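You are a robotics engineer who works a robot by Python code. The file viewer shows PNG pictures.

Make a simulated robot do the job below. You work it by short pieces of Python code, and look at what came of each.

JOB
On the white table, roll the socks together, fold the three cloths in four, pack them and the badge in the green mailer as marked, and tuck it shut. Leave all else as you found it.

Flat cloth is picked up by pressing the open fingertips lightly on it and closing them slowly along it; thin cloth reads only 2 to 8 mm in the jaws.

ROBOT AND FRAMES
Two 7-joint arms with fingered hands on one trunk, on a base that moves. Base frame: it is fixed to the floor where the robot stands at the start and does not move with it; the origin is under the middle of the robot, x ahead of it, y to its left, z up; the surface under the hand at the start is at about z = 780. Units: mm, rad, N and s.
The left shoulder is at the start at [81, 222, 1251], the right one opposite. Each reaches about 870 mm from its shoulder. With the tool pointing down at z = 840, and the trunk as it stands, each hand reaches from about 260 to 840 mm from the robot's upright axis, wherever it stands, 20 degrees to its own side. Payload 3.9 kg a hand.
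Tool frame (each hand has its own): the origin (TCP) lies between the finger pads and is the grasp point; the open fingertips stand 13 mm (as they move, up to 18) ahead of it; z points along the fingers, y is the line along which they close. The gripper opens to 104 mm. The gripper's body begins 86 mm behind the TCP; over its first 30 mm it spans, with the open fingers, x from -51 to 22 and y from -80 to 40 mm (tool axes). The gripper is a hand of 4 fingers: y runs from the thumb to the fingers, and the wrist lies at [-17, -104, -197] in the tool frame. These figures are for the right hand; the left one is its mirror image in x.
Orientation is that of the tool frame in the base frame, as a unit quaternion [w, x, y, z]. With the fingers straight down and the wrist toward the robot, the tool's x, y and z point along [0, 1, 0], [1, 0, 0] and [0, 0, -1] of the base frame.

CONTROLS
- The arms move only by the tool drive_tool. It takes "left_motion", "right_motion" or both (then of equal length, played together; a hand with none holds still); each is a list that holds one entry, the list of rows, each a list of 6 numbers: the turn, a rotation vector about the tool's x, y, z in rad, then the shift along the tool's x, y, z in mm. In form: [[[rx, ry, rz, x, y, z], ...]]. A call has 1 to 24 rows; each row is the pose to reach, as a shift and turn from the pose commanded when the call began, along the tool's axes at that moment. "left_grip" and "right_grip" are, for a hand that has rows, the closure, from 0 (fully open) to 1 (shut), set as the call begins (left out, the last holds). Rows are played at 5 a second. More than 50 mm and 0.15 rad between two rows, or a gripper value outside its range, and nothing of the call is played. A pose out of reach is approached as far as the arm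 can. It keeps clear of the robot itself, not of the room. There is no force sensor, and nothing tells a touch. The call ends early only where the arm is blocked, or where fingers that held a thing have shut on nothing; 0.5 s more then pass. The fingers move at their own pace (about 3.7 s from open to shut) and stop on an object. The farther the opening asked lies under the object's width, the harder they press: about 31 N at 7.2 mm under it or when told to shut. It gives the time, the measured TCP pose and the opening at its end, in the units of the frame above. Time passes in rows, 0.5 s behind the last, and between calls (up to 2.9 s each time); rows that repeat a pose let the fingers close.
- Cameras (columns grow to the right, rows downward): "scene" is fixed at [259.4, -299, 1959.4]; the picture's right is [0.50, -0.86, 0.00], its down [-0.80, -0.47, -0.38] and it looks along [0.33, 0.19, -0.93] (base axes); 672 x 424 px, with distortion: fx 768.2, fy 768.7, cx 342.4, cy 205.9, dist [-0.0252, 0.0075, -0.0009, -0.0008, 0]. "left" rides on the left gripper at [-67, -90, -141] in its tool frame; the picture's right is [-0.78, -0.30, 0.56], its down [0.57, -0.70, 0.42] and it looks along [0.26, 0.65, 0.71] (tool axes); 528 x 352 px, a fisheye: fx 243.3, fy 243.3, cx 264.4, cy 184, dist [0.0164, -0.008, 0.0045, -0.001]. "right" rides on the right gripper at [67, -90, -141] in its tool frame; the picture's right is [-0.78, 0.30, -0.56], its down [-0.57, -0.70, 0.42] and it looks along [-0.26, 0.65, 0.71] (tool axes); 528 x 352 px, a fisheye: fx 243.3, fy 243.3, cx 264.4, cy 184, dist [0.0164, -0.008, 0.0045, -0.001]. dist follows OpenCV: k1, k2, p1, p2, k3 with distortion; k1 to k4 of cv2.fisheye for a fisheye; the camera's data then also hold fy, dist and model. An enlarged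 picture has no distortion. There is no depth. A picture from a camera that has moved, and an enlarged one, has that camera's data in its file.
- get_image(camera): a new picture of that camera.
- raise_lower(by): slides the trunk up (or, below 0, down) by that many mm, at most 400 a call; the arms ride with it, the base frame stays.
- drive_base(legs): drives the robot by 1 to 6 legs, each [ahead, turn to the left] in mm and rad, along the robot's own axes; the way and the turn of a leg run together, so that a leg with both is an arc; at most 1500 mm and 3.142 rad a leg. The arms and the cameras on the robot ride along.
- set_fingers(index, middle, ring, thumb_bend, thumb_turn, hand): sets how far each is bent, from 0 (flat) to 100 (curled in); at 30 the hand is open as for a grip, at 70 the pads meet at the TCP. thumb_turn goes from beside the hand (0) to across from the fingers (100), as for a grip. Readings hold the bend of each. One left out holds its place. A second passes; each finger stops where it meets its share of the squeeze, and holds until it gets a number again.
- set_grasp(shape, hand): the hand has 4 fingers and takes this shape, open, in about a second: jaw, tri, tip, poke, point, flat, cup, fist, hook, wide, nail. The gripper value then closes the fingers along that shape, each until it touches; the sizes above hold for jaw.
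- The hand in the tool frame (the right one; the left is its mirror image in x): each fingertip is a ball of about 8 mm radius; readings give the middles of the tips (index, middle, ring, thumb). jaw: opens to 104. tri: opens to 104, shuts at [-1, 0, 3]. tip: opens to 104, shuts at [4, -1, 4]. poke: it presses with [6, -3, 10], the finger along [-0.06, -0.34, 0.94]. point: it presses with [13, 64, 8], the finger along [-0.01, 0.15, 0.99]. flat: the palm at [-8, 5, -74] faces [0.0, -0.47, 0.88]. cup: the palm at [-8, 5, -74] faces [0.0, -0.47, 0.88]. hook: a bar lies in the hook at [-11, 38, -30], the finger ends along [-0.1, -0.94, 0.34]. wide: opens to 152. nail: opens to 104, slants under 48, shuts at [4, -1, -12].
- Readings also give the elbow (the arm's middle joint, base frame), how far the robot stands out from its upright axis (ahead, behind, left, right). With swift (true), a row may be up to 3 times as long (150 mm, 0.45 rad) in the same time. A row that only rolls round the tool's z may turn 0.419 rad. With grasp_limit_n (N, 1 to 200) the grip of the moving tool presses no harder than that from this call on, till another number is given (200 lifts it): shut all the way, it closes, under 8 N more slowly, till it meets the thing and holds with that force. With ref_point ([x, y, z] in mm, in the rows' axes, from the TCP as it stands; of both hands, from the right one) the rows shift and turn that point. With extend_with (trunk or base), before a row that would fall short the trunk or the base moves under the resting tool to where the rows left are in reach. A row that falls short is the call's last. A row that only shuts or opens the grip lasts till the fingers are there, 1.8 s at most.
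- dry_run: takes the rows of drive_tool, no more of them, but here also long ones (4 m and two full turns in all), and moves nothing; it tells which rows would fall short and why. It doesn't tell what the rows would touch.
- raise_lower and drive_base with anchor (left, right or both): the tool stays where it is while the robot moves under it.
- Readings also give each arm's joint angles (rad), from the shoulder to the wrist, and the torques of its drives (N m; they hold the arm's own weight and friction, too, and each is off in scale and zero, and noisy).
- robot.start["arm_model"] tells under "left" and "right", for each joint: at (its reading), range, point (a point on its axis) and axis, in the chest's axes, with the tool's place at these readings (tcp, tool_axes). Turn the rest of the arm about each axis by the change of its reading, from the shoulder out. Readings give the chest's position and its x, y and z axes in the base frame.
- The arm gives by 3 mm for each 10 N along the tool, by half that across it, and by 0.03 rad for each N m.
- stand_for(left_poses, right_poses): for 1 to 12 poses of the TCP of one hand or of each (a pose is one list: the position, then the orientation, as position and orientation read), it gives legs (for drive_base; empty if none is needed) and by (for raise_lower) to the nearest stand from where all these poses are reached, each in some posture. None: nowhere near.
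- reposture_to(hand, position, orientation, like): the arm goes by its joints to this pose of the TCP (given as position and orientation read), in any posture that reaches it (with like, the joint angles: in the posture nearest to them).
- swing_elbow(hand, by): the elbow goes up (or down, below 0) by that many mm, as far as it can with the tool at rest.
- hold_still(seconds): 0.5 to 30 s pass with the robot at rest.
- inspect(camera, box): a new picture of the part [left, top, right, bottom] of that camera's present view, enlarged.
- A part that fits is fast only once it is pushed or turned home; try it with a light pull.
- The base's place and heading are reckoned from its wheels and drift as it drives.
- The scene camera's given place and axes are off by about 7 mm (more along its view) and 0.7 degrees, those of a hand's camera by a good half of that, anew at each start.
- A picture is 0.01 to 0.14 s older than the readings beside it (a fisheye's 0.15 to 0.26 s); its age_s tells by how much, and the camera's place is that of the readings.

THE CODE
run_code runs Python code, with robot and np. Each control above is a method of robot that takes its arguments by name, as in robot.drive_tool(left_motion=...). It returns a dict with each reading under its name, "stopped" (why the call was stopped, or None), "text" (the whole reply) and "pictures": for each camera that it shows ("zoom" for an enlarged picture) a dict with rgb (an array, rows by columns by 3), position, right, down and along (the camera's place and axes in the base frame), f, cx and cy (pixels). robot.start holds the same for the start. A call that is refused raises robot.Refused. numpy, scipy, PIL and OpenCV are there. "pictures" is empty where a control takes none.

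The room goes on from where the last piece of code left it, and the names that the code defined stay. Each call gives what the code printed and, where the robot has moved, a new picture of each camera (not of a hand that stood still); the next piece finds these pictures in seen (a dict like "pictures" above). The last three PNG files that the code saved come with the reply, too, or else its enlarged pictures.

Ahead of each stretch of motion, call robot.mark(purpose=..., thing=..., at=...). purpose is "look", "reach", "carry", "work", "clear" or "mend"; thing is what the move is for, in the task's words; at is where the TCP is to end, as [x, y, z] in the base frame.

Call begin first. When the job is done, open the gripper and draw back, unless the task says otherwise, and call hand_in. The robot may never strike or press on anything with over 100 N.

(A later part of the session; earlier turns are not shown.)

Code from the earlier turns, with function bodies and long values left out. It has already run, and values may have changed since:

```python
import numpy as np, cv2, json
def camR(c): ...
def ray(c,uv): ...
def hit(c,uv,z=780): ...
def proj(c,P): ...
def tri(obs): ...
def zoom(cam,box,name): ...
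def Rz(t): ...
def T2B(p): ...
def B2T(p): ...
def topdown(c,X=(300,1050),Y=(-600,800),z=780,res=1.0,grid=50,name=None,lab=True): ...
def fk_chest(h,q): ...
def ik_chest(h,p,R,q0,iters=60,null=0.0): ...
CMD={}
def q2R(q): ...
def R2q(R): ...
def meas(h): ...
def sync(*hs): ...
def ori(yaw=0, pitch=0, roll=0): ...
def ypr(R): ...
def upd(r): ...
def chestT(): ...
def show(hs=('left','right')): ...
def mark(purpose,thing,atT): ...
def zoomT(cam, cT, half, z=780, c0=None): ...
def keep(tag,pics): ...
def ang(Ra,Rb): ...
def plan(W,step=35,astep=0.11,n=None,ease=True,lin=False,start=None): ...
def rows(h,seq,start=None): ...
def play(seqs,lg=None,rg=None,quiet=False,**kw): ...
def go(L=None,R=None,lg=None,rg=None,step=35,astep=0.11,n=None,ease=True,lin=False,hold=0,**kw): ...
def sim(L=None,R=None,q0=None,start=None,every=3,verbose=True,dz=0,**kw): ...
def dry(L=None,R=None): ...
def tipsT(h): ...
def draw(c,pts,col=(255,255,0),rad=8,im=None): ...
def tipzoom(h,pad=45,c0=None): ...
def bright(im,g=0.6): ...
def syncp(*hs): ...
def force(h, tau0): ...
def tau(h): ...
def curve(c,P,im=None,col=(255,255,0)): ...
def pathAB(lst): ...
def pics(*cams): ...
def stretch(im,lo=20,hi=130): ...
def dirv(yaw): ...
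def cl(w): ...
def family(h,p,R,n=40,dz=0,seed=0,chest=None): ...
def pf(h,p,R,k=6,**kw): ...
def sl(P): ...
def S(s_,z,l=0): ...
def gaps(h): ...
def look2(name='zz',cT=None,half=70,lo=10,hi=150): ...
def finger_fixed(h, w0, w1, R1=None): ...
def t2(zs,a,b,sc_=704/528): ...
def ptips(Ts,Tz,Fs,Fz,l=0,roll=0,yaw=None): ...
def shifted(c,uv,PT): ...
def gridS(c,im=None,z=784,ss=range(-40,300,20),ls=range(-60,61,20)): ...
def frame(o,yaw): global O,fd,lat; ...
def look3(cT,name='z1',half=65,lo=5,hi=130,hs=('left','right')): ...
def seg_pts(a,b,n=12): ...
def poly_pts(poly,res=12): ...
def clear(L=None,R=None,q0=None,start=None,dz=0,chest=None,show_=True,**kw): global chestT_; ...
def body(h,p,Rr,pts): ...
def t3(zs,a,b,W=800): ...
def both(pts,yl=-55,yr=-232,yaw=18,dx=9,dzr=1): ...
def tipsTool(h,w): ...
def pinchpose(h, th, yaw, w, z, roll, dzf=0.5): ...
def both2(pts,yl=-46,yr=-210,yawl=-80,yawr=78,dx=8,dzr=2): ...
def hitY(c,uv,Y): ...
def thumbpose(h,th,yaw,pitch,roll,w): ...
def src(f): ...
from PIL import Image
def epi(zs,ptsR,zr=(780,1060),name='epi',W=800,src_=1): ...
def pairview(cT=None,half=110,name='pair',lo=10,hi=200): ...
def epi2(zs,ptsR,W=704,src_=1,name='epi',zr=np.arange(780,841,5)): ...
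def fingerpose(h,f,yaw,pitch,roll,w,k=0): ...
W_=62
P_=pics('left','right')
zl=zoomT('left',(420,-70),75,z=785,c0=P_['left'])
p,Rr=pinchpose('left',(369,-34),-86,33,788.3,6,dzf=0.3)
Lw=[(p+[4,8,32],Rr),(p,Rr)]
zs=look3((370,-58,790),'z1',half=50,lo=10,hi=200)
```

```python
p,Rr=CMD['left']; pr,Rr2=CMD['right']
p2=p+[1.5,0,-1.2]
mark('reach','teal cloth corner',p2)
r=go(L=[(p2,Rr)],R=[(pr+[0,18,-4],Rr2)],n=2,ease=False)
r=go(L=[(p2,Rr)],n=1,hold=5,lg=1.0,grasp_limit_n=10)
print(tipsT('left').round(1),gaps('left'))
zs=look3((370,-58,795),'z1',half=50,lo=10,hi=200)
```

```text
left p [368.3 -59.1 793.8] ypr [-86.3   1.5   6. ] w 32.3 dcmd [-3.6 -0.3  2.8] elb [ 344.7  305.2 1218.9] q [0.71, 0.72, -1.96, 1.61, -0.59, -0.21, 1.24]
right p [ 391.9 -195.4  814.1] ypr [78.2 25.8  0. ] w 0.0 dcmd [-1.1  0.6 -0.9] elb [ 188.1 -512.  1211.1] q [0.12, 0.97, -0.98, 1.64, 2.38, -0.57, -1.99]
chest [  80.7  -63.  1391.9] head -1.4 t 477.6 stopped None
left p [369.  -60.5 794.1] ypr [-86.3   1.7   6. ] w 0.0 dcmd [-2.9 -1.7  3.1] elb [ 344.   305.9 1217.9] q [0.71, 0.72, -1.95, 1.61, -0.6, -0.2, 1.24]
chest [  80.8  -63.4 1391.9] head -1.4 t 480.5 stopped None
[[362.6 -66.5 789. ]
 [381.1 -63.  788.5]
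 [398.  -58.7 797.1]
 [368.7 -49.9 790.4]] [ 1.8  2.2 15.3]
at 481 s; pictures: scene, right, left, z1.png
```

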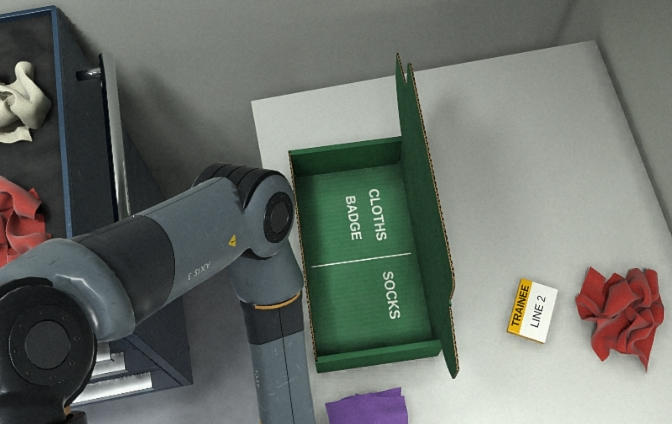

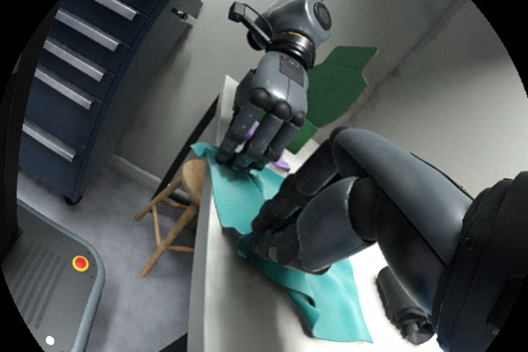

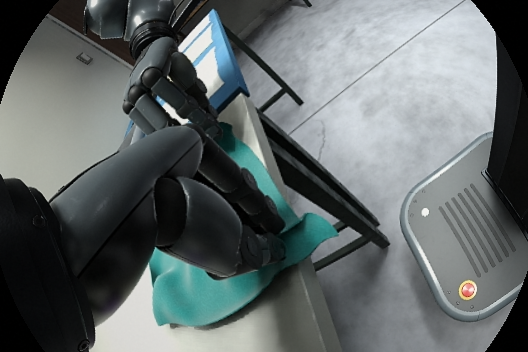

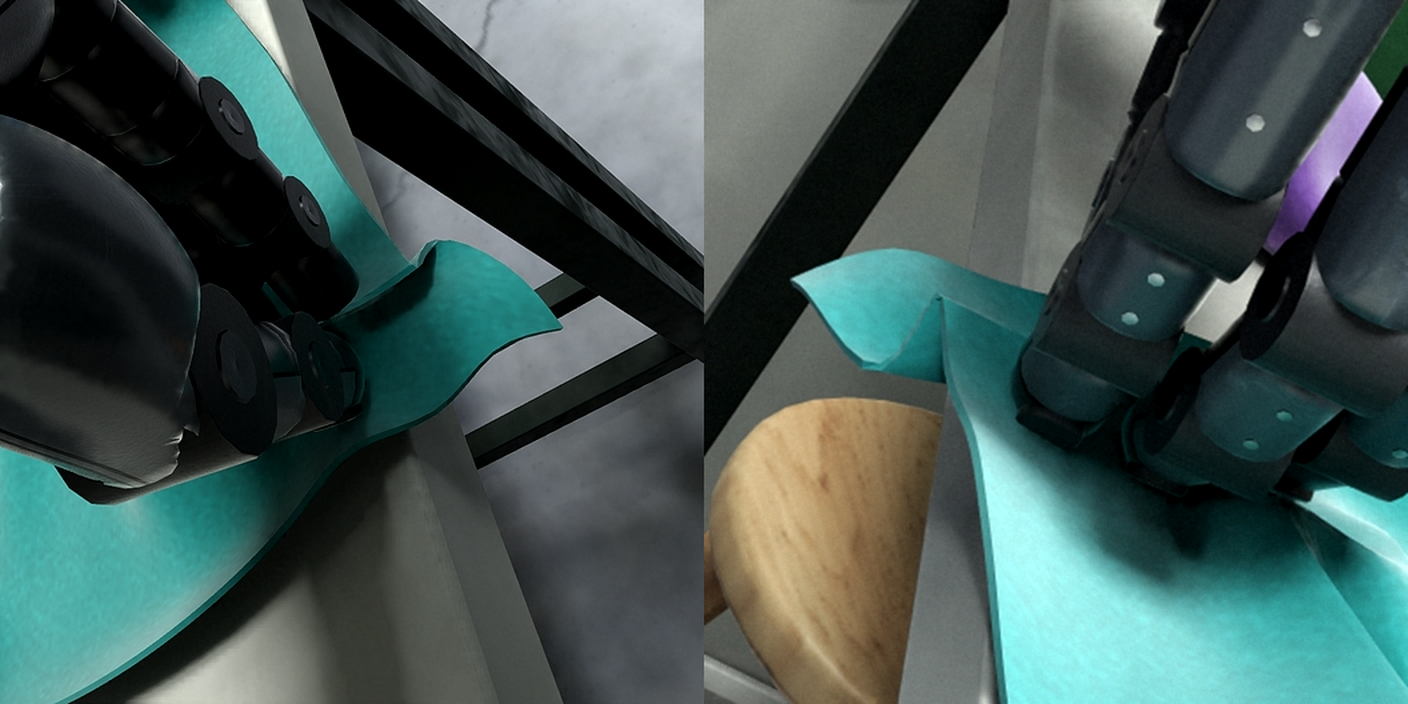

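```python
Lw=[((376,-60,845),ori(-85,3,3)),((394,-60,940),ori(-82,7,0)),((408,-60,1030),ori(-80,10,0))]
Rw=[((392,-196,853),ori(78,21,0)),((404,-197,948),ori(78,15,0)),((417,-198,1038),ori(78,10,0))]
clear(Lw,Rw); dry(Lw,Rw)
```

```text
left n 8 ikerr 0.0 margin 0.24 (4, 7) {'lid': (116, 'fore1', 2), 'walls': (149, 'wrist', 0), 'cab': (267, 'elbow', 0)} q [1.28, 1.17, -2.1, 2.27, -0.34, -0.18, 1.38] elb [ 373.9  365.3 1395.7]
right n 8 ikerr 0.2 margin 0.05 (4, 7) {'lid': (316, 'fing', 5), 'walls': (367, 'fing', 1), 'cab': (588, 'fing', 2)} q [1.75, 1.42, -2.39, 2.46, 2.14, 0.01, -0.99] elb [ 305.7 -523.4 1494. ]
arms (57, 'fing', 'fing', 7)
every row is in reach
left fingertips at the last pose, as now bent (base frame): [[215.0, -344.0, 1028.0], [230.0, -354.0, 1025.0], [247.0, -362.0, 1031.0], [231.0, -336.0, 1025.0]]
right fingertips at the last pose, as now bent (base frame): [[126.0, -435.0, 1034.0], [135.0, -451.0, 1034.0], [142.0, -468.0, 1038.0], [120.0, -450.0, 1033.0]]
at 481 s; pictures: scene
```

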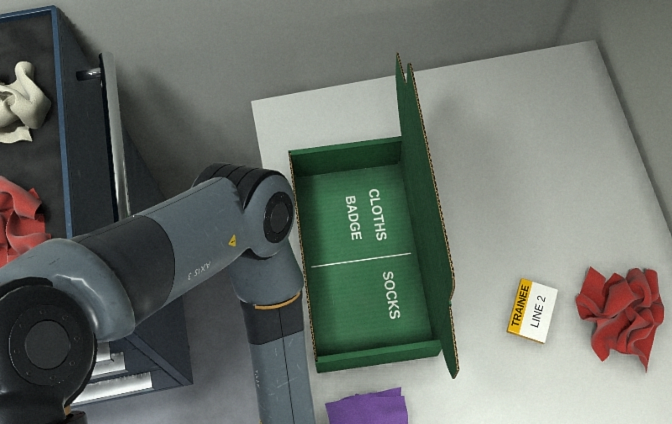

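```python
Lw=[((376,-60,845),ori(-85,3,3)),((394,-60,940),ori(-82,7,0)),((410,-60,1030),ori(-80,10,0))]
Rw=[((392,-196,853),ori(78,23,0)),((404,-197,948),ori(78,20,0)),((419,-198,1038),ori(78,18,0))]
mark('work','teal cloth',Lw[-1][0])
r=go(L=Lw,R=Rw,step=30)
zs=pairview((425,-125,900),125)
```

```text
left p [ 407.5  -60.4 1031.2] ypr [-80.4  10.1   0.1] w 0.0 dcmd [-2.5 -0.4  1.2] elb [ 374.1  365.9 1395.1] q [1.27, 1.17, -2.09, 2.28, -0.32, -0.18, 1.35]
right p [ 418.5 -197.5 1038.3] ypr [77.8 17.9 -0.1] w 0.0 dcmd [-0.5  0.5  0.3] elb [ 228.5 -568.9 1415. ] q [0.79, 1.62, -1.4, 2.44, 2.16, -0.25, -1.18]
chest [  81.   -62.8 1393.2] head -1.4 t 483.3 stopped None
at 484 s; pictures: scene, right, left, pair.png
```

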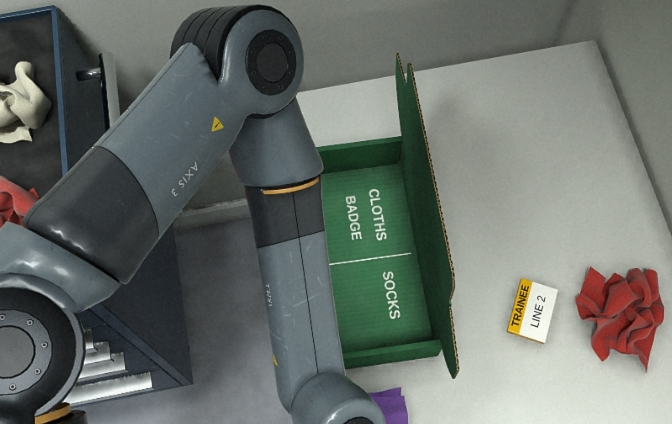

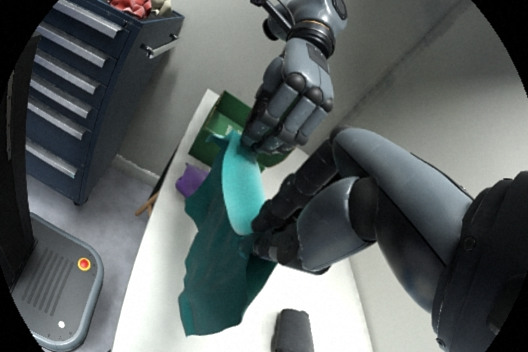

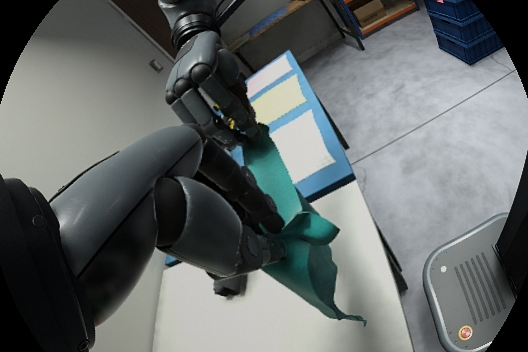

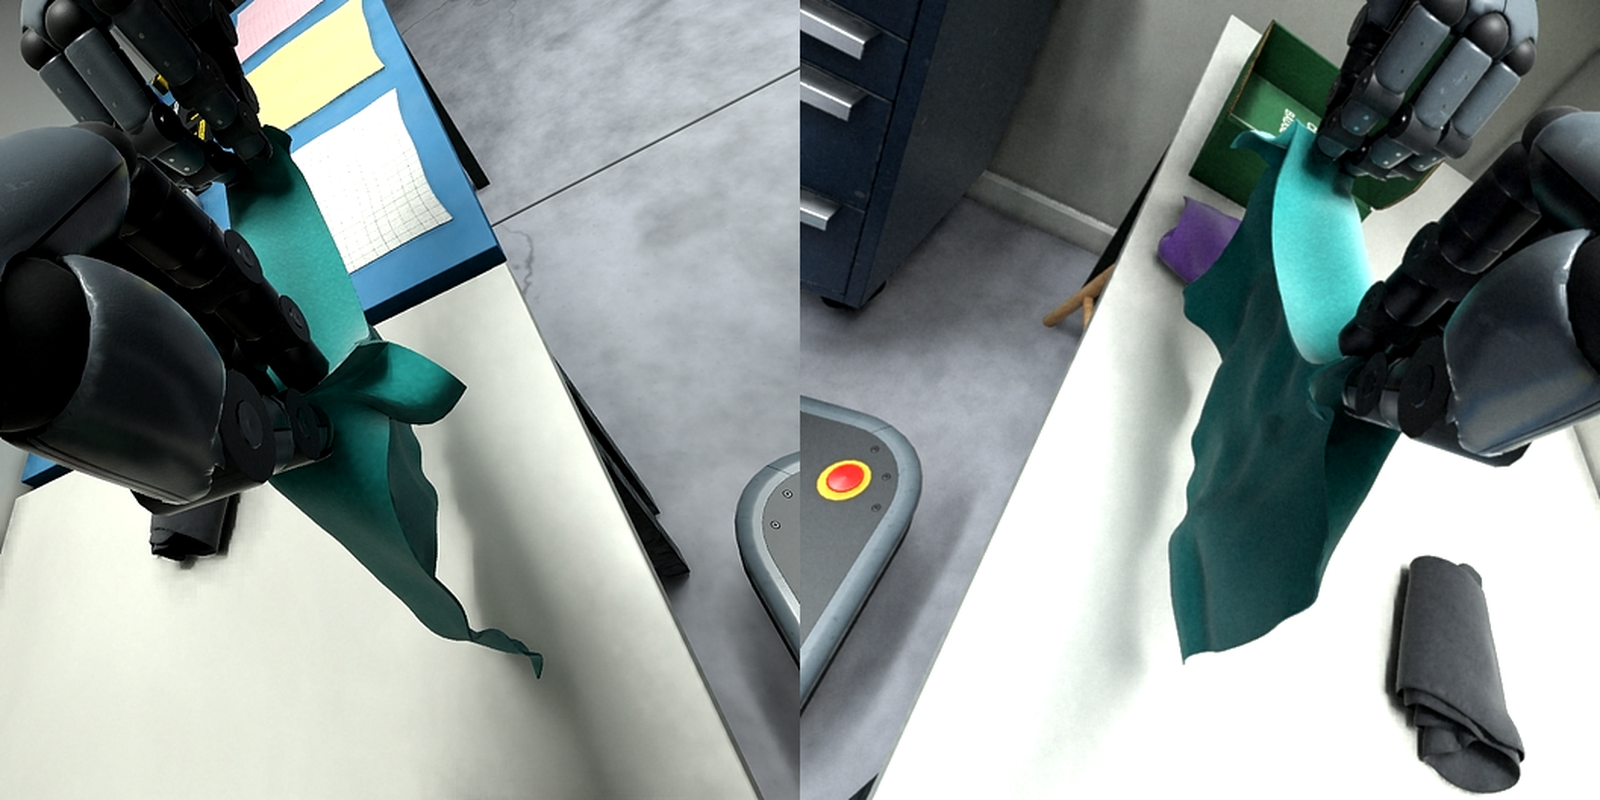

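```python
def tri2(zs,a,b,W=800,off=(9,-3,2.0)):
    # result in the left hand's frame
    s=W/528
    A=[];bb=[]
    rays=[]
    for k,(z,uv) in enumerate(((zs[0],np.array(a,float)/s),(zs[1],(np.array(b,float)-[W,0])/s))):
        p0=B2T(np.array(z['position'],float)); p1=B2T(hit(z,uv,700))
        if k==1: p0=p0-off; p1=p1-off
        d=(p1-p0)/np.linalg.norm(p1-p0); rays.append((p0,d))
    M=sum(np.eye(3)-np.outer(d,d) for p,d in rays); v=sum((np.eye(3)-np.outer(d,d))@p for p,d in rays)
    x=np.linalg.solve(M,v); e=[np.linalg.norm(np.cross(x-p,d)) for p,d in rays]
    return x.round(1),np.round(e,1)
print(tri2(zs,(540,677),(1185,290)))
print(tri2(zs,(467,388),(1232,147)))
for z in (800,815,830,845):
    print(z,B2T(hit(zs[1],(np.array([1185,662])-[800,0])/(800/528),z)).round(), B2T(hit(zs[0],np.array([540,677])/(800/528),z)).round())
```

```text
(array([407.1,  -6. , 839.4]), array([4.1, 4.1]))
(array([361.5, -56.6, 995.2]), array([0.1, 0.1]))
800 [ 478. -222.  800.] [423. -12. 800.]
815 [ 471. -226.  815.] [418. -10. 815.]
830 [ 464. -230.  830.] [414.  -8. 830.]
845 [ 458. -234.  845.] [410.  -5. 845.]
at 484 s; pictures: none, as the robot has not moved
```

```python
pts=[(406,996,8,16),(426,975,6,14),(458,950,3,11),(492,918,0,8),(522,890,-3,5),(545,874,-5,3)]
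ys=[-62,-65,-68,-70,-70,-70]
Lw=[((x,y,z),ori(-80,pl,0)) for (x,z,pl,pr),y in zip(pts,ys)]
Rw=[((x+4,y-140,z+7),ori(78,pr,0)) for (x,z,pl,pr),y in zip(pts,ys)]
clear(Lw,Rw,step=28); dry(Lw,Rw)
```

```text
left n 9 ikerr 0.0 margin 0.27 (4, 0) {'lid': (67, 'fore1', 8), 'walls': (215, 'wrist', 8), 'cab': (389, 'fore1', 1)} q [1.32, 0.58, -2.23, 1.46, -0.01, 0.06, 1.38] elb [ 448.6  227.1 1339.1]
right n 9 ikerr 0.0 margin 0.09 (4, 0) {'lid': (296, 'fing', 8), 'walls': (368, 'fing', 8), 'cab': (606, 'fing', 1)} q [0.93, 1.02, -1.61, 1.7, 1.88, -0.35, -0.96] elb [ 347.5 -491.7 1314.8]
arms (39, 'fing', 'fing', 8)
every row is in reach
left fingertips at the last pose, as now bent (base frame): [[298.0, -454.0, 870.0], [314.0, -463.0, 869.0], [329.0, -472.0, 875.0], [314.0, -445.0, 872.0]]
right fingertips at the last pose, as now bent (base frame): [[205.0, -543.0, 877.0], [213.0, -558.0, 877.0], [220.0, -575.0, 881.0], [198.0, -557.0, 878.0]]
at 486 s; pictures: scene
```

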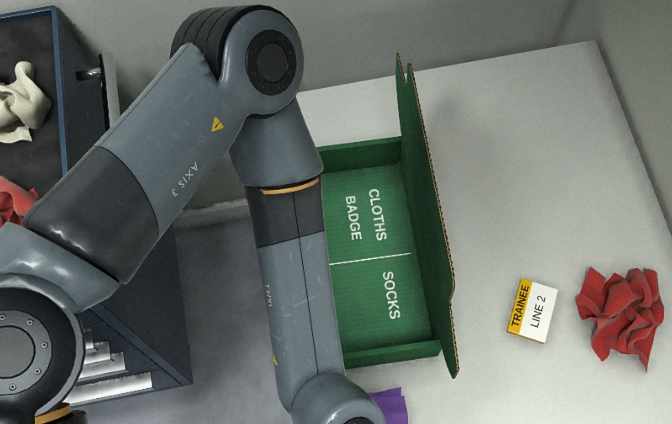

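```python
mark('work','teal cloth',Lw[-1][0])
r=go(L=Lw,R=Rw,step=26)
P_=pics('left','right')
a=topdown(P_['left'],X=(350,650),Y=(-310,50),z=784,res=0.46,grid=20)
b=topdown(P_['right'],X=(350,650),Y=(-310,50),z=786,res=0.46,grid=20)
Image.fromarray(np.hstack([a,b])).save('td.png')
zs=pairview((500,-135,820),110)
```

```text
left p [543.4 -71.  875.4] ypr [-80.3  -5.1  -0.1] w 0.0 dcmd [-1.6 -1.   1.4] elb [ 449.4  225.8 1342. ] q [1.32, 0.58, -2.23, 1.48, 0.02, 0.05, 1.35]
right p [ 548.8 -209.7  880.5] ypr [78.   3.2  0.2] w 0.0 dcmd [-0.2  0.3 -0.5] elb [ 349.1 -491.6 1315.9] q [0.94, 1.01, -1.62, 1.7, 1.9, -0.35, -0.97]
chest [  81.3  -63.3 1393.2] head -1.4 t 488.0 stopped None
at 488 s; pictures: scene, right, left, td.png, pair.png
```

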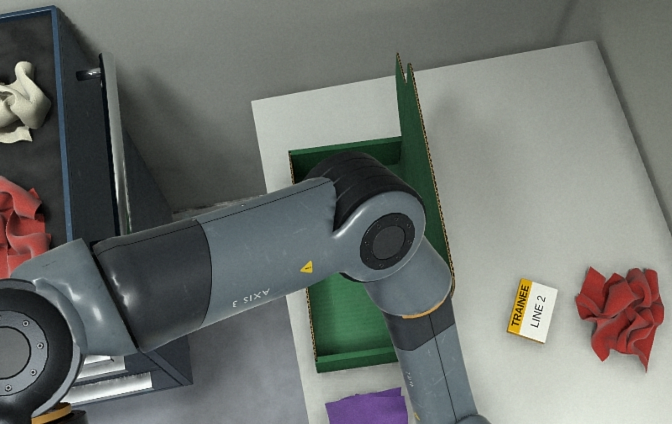

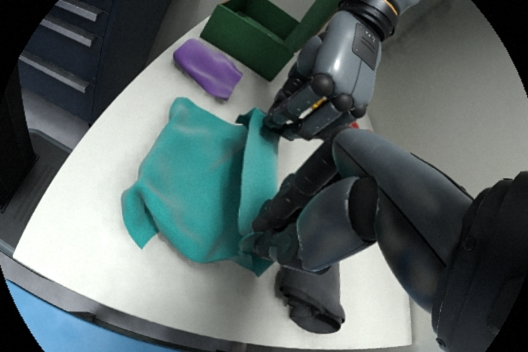

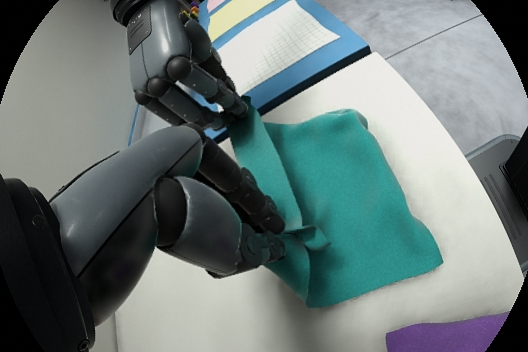

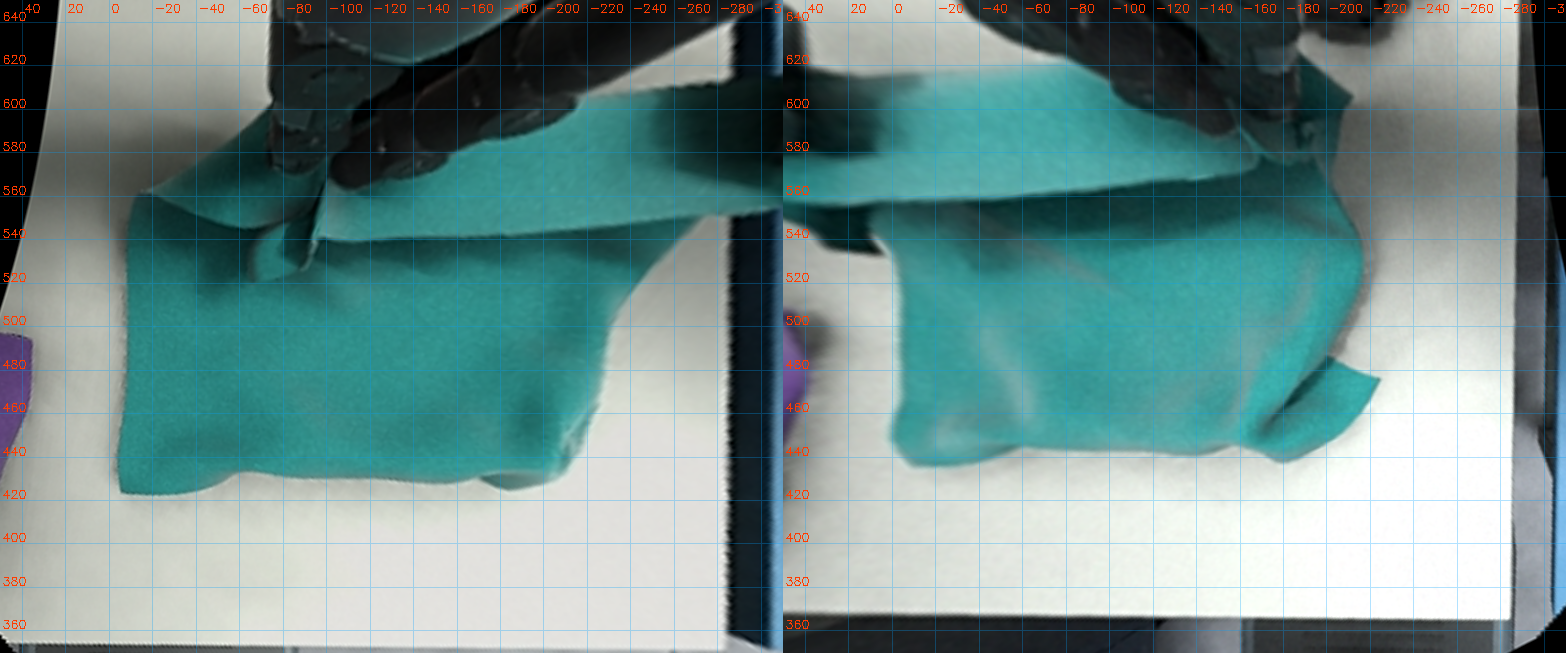

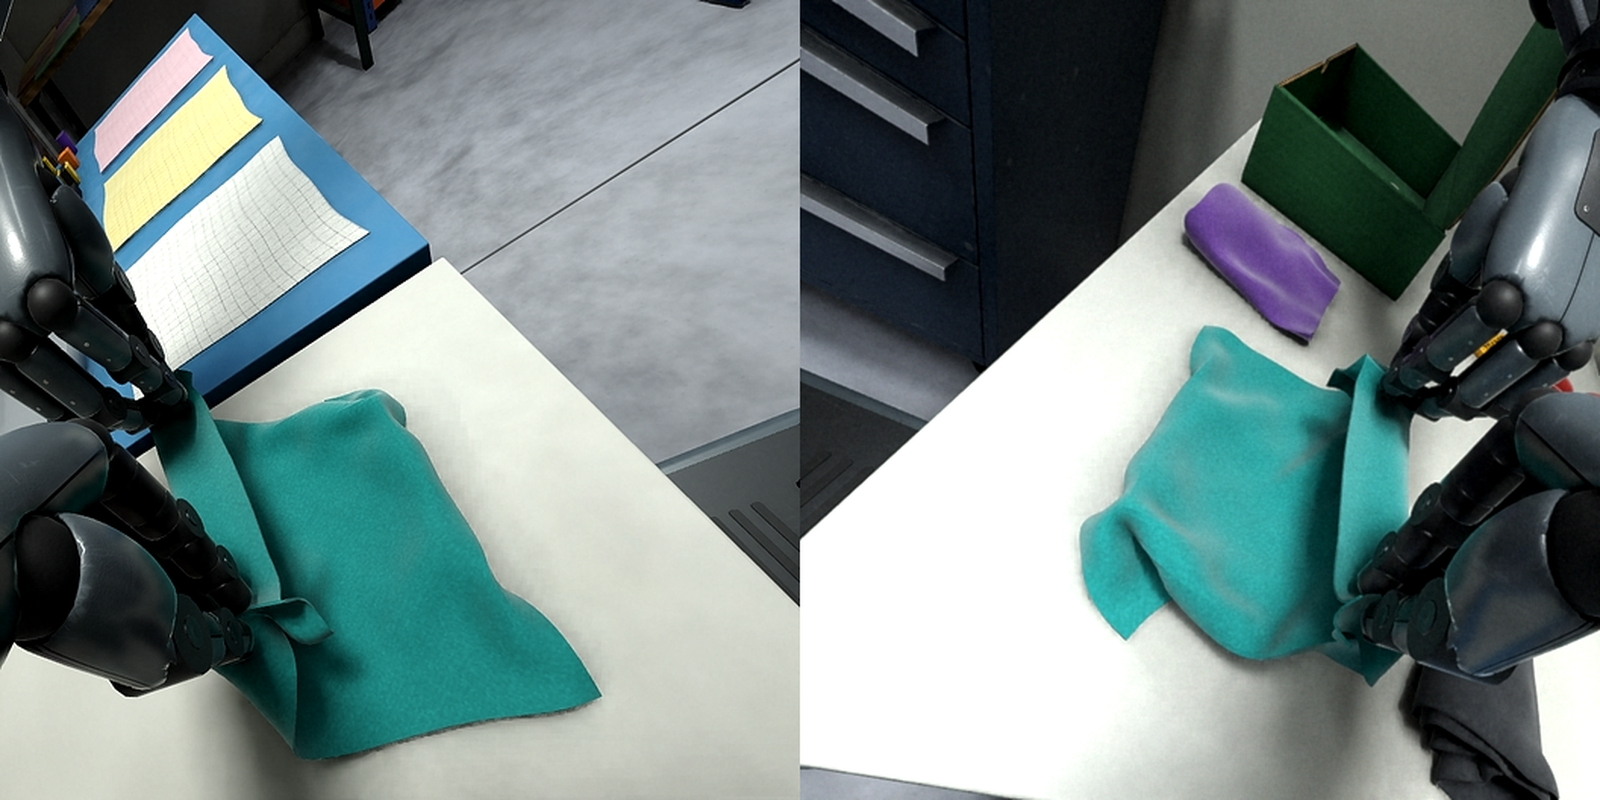

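```python
pts=[(492,930,-1,10),(440,995,5,20),(372,1003,12,28)]
ys=[-69,-66,-64]; dxs=[4,0,-4]
Lw=[((x,y,z),ori(-80,pl,0)) for (x,z,pl,pr),y in zip(pts,ys)]
Rw=[((x+d,y-141,z+9),ori(76,pr,0)) for (x,z,pl,pr),y,d in zip(pts,ys,dxs)]
res=clear(Lw,Rw,step=28); t=dry(Lw,Rw)
if 'every row is in reach' in t:
    mark('mend','teal cloth',Lw[-1][0])
    r=go(L=Lw,R=Rw,step=28)
    zs=pairview((390,-135,880),125)
```

```text
left n 10 ikerr 0.0 margin 0.24 (4, 9) {'lid': (70, 'fore1', 0), 'walls': (218, 'thumb', 0), 'cab': (350, 'fore1', 9)} q [1.03, 1.16, -2.0, 2.27, -0.44, -0.24, 1.31] elb [ 352.8  377.2 1348.5]
right n 10 ikerr 0.1 margin 0.1 (5, 9) {'lid': (296, 'fing', 0), 'walls': (371, 'fing', 0), 'cab': (590, 'fing', 9)} q [0.11, 1.59, -0.86, 2.32, 2.76, -0.39, -1.94] elb [ 171.9 -577.2 1377.9]
arms (41, 'fing', 'fing', 0)
every row is in reach
left fingertips at the last pose, as now bent (base frame): [[188.0, -320.0, 1001.0], [202.0, -331.0, 999.0], [220.0, -338.0, 1004.0], [203.0, -313.0, 998.0]]
right fingertips at the last pose, as now bent (base frame): [[90.0, -403.0, 1009.0], [99.0, -418.0, 1010.0], [103.0, -436.0, 1012.0], [84.0, -416.0, 1004.0]]
left p [ 369.2  -64.3 1003.2] ypr [-80.1  12.   -0. ] w 0.0 dcmd [-2.8 -0.3  0.2] elb [ 355.2  376.1 1351.2] q [1.05, 1.16, -2.02, 2.27, -0.49, -0.24, 1.36]
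right p [ 366.4 -204.9 1011.7] ypr [76.1 28.  -0.1] w 0.0 dcmd [-1.6  0.1 -0.3] elb [ 159.5 -577.6 1371. ] q [-0.0, 1.57, -0.74, 2.33, 2.66, -0.39, -1.86]
chest [  80.9  -63.5 1392.7] head -1.4 t 491.5 stopped None
at 492 s; pictures: scene, right, left, pair.png
```

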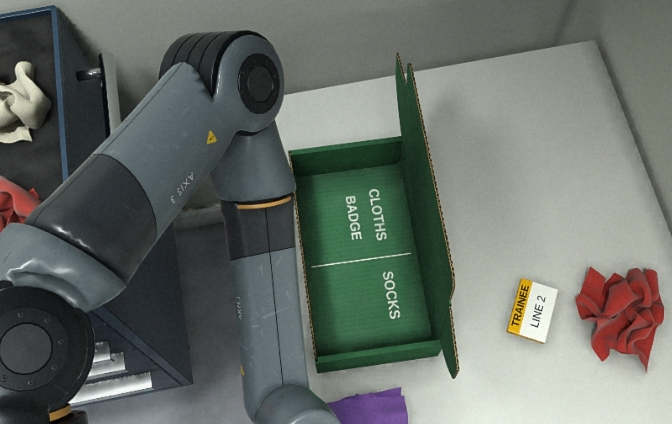

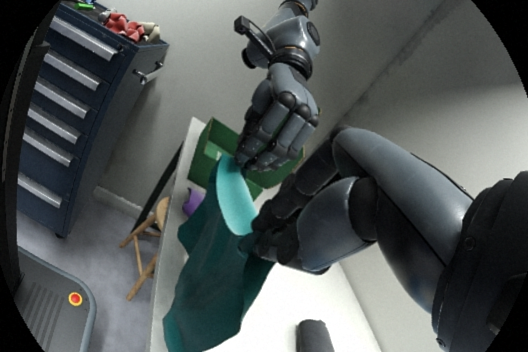

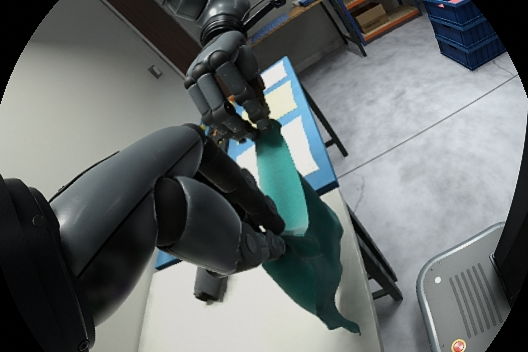

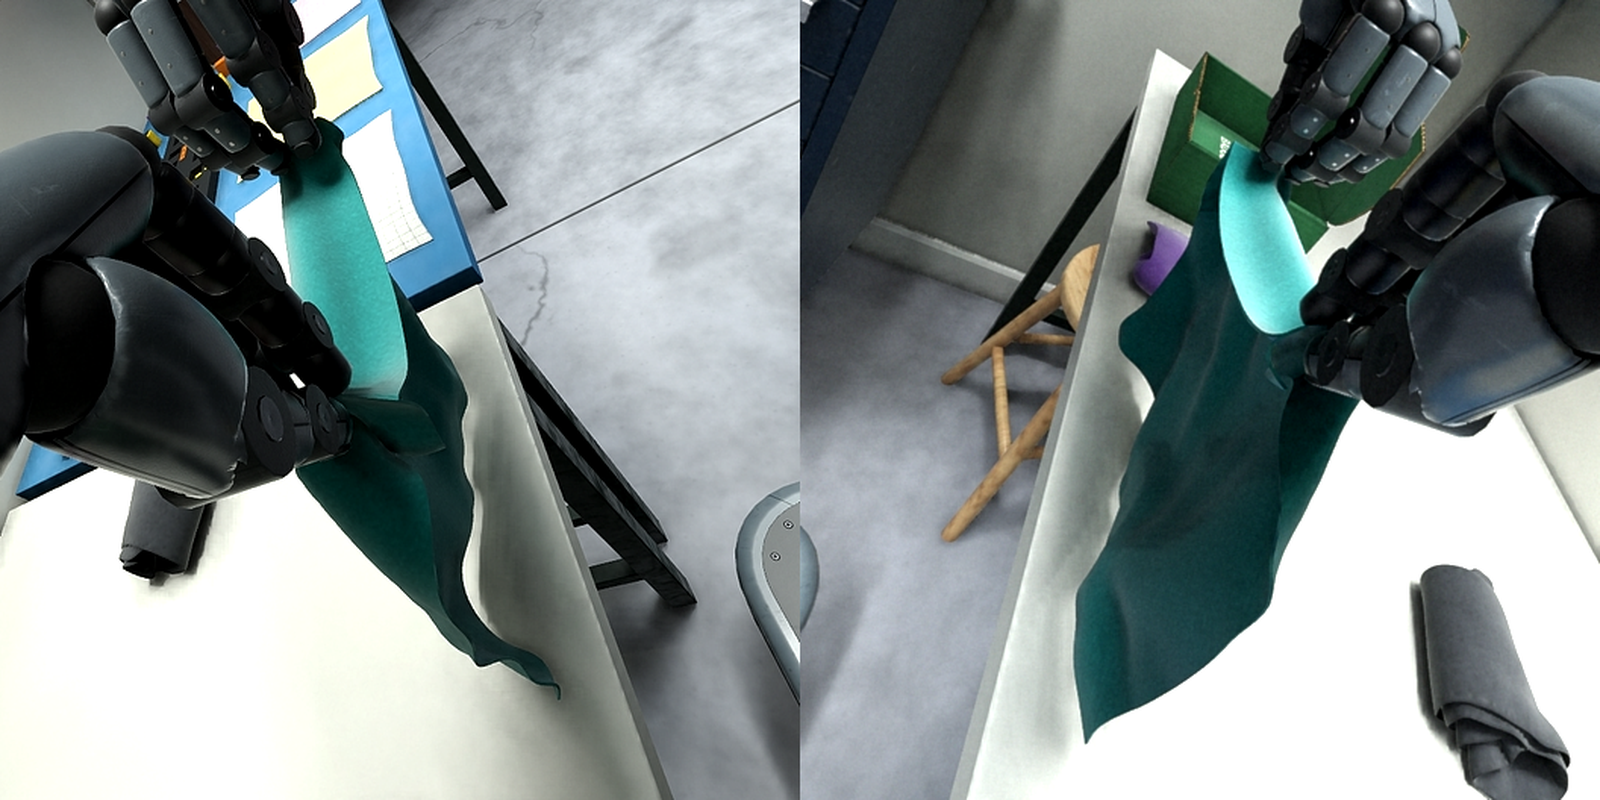

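```python
pts=[(384,986,11,26),(418,971,8,22),(456,959,5,18),(486,941,2,14),(514,915,0,10),(540,890,-3,6),(556,876,-5,3)]
ys=[-64,-65,-66,-68,-69,-70,-70]; dxs=[-3,0,3,6,8,9,9]
Lw=[((x,y,z),ori(-80,pl,0)) for (x,z,pl,pr),y in zip(pts,ys)]
Rw=[((x+d,y-141,z+8),ori(77,pr,0)) for (x,z,pl,pr),y,d in zip(pts,ys,dxs)]
res=clear(Lw,Rw,step=26)
mark('work','teal cloth',Lw[-1][0])
r=go(L=Lw,R=Rw,step=24)
def td2(X=(350,650),Y=(-310,50),res=0.46,name='td'):
    P=pics('left','right')
    a=topdown(P['left'],X=X,Y=Y,z=784,res=res,grid=20); b=topdown(P['right'],X=X,Y=Y,z=786,res=res,grid=20)
    Image.fromarray(np.hstack([a,b])).save(name+'.png'); return P
P_=td2()
zs=pairview((510,-135,820),110)
```

```text
left n 11 ikerr 0.0 margin 0.29 (4, 0) {'lid': (66, 'fore1', 9), 'walls': (216, 'thumb', 10), 'cab': (351, 'fore1', 0)} q [1.32, 0.57, -2.22, 1.41, -0.06, 0.1, 1.44] elb [ 449.3  224.  1339.1]
right n 11 ikerr 0.0 margin 0.21 (4, 0) {'lid': (296, 'fing', 10), 'walls': (369, 'fing', 10), 'cab': (592, 'fing', 0)} q [0.85, 1.0, -1.48, 1.66, 1.81, -0.43, -0.92] elb [ 339.4 -492.4 1298.6]
arms (41, 'fing', 'fing', 10)
left p [554.4 -71.8 876.9] ypr [-80.4  -4.8  -0.1] w 0.0 dcmd [-1.6 -1.8  0.9] elb [ 450.2  224.  1340.9] q [1.33, 0.57, -2.22, 1.43, -0.02, 0.09, 1.4]
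right p [ 564.2 -210.7  884.4] ypr [77.   3.2  0. ] w 0.0 dcmd [-0.8  0.3  0.4] elb [ 328.7 -496.2 1286.9] q [0.78, 1.0, -1.4, 1.67, 1.74, -0.48, -0.91]
chest [  81.8  -63.4 1392.4] head -1.4 t 495.4 stopped None
at 496 s; pictures: scene, right, left, td.png, pair.png
```

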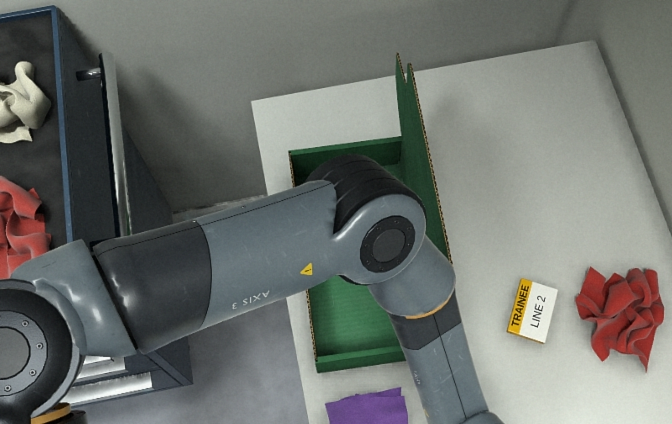

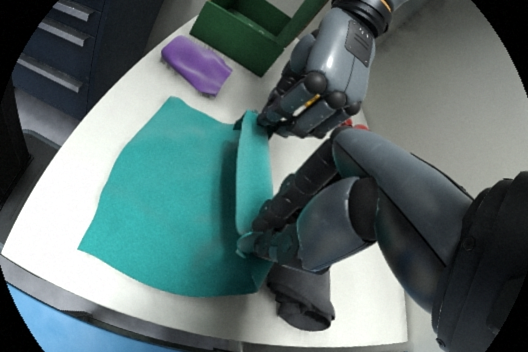

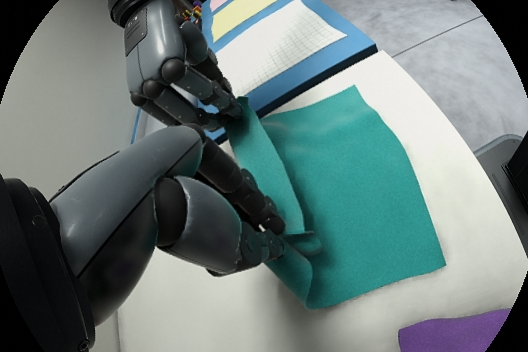

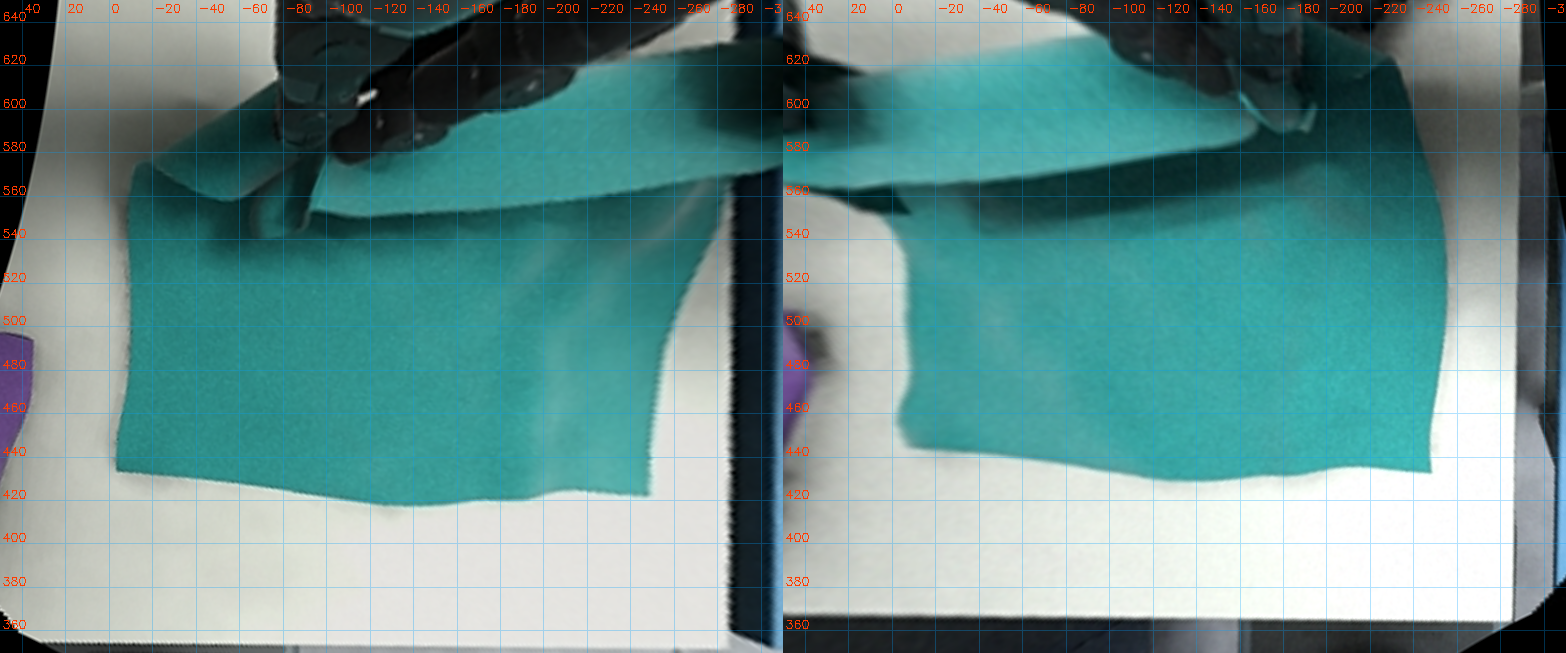

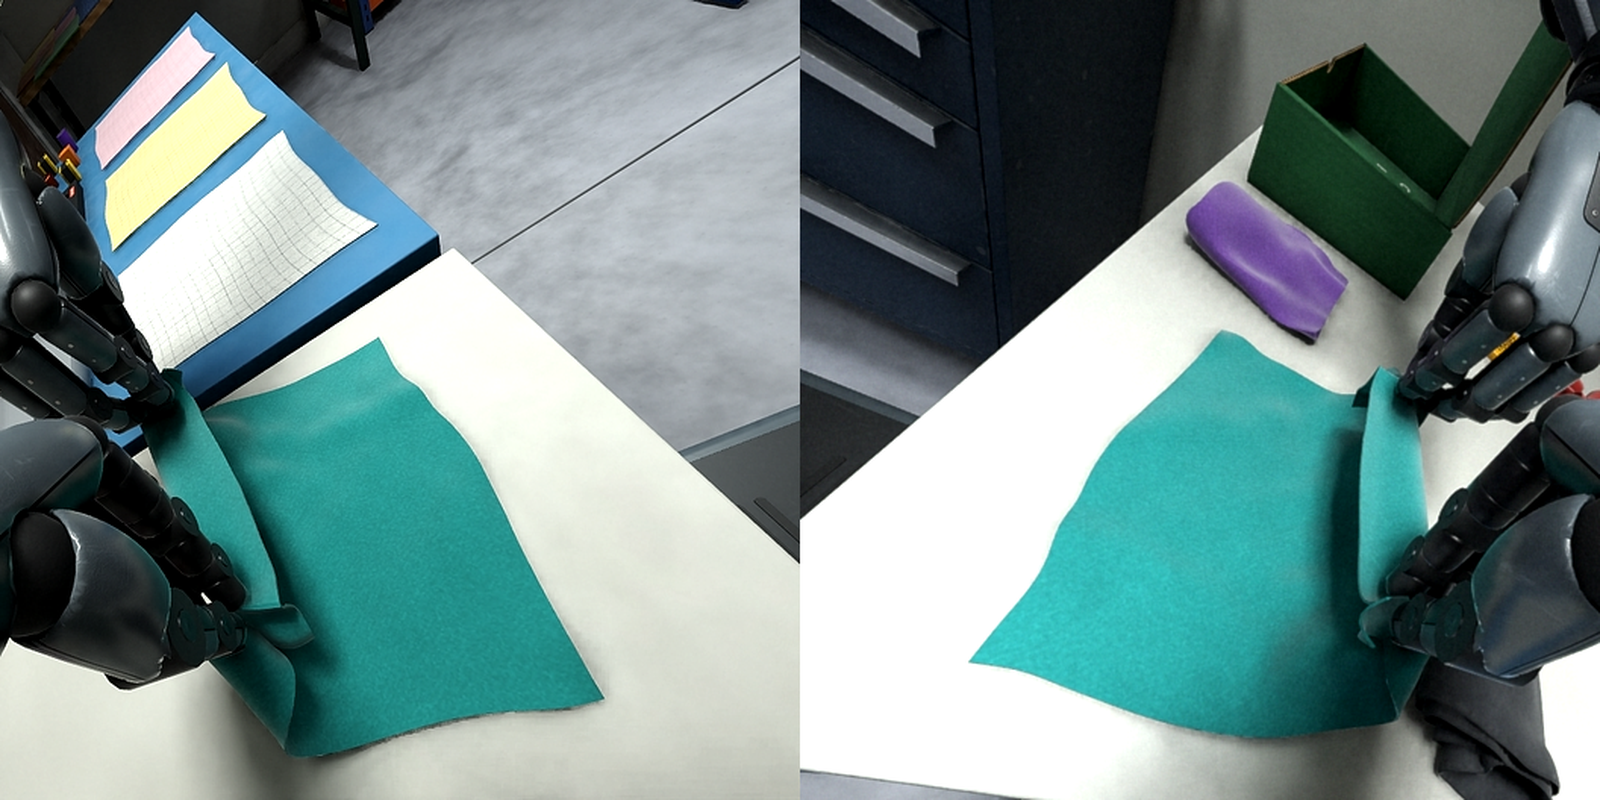

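```python
pts=[(530,866,-68,-3,2,3),(502,848,-64,-1,1,-2),(478,826,-60,0,0,-7),(463,806,-58,0,0,-10)]
Lw=[((x,y,z),ori(-82,pl,0)) for (x,z,y,pl,pr,d) in pts]
Rw=[((x+d,y-141,z+4),ori(80,pr,0)) for (x,z,y,pl,pr,d) in pts]
res=clear(Lw,Rw,step=22)
mark('work','teal cloth',Lw[-1][0])
r=go(L=Lw,R=Rw,step=20)
P_=td2()
zs=pairview((470,-130,800),110)
```

```text
left n 8 ikerr 0.2 margin 0.36 (3, 0) {'lid': (47, 'fore1', 3), 'walls': (150, 'wrist', 7), 'cab': (326, 'elbow', 7)} q [0.91, 0.67, -1.99, 1.47, -0.22, -0.02, 1.18] elb [ 389.6  278.2 1250. ]
right n 8 ikerr 0.2 margin 0.71 (4, 5) {'lid': (296, 'fing', 1), 'walls': (348, 'fing', 7), 'cab': (609, 'fing', 7)} q [0.62, 0.98, -1.58, 1.78, 1.19, -0.28, -0.54] elb [ 294.9 -500.8 1254.2]
arms (40, 'fing', 'fing', 0)
left p [461.2 -58.3 806.9] ypr [-82.2   0.2   0.1] w 0.0 dcmd [-1.8 -0.3  0.9] elb [ 388.1  279.  1250. ] q [0.91, 0.67, -1.99, 1.47, -0.22, -0.02, 1.17]
right p [ 452.7 -198.7  809.7] ypr [79.9  0.2  0.1] w 0.0 dcmd [-0.3  0.3 -0.3] elb [ 292.9 -500.4 1253.2] q [0.62, 0.98, -1.57, 1.78, 1.2, -0.29, -0.56]
chest [  81.5  -63.5 1392.4] head -1.4 t 498.4 stopped None
at 499 s; pictures: scene, right, left, td.png, pair.png
```

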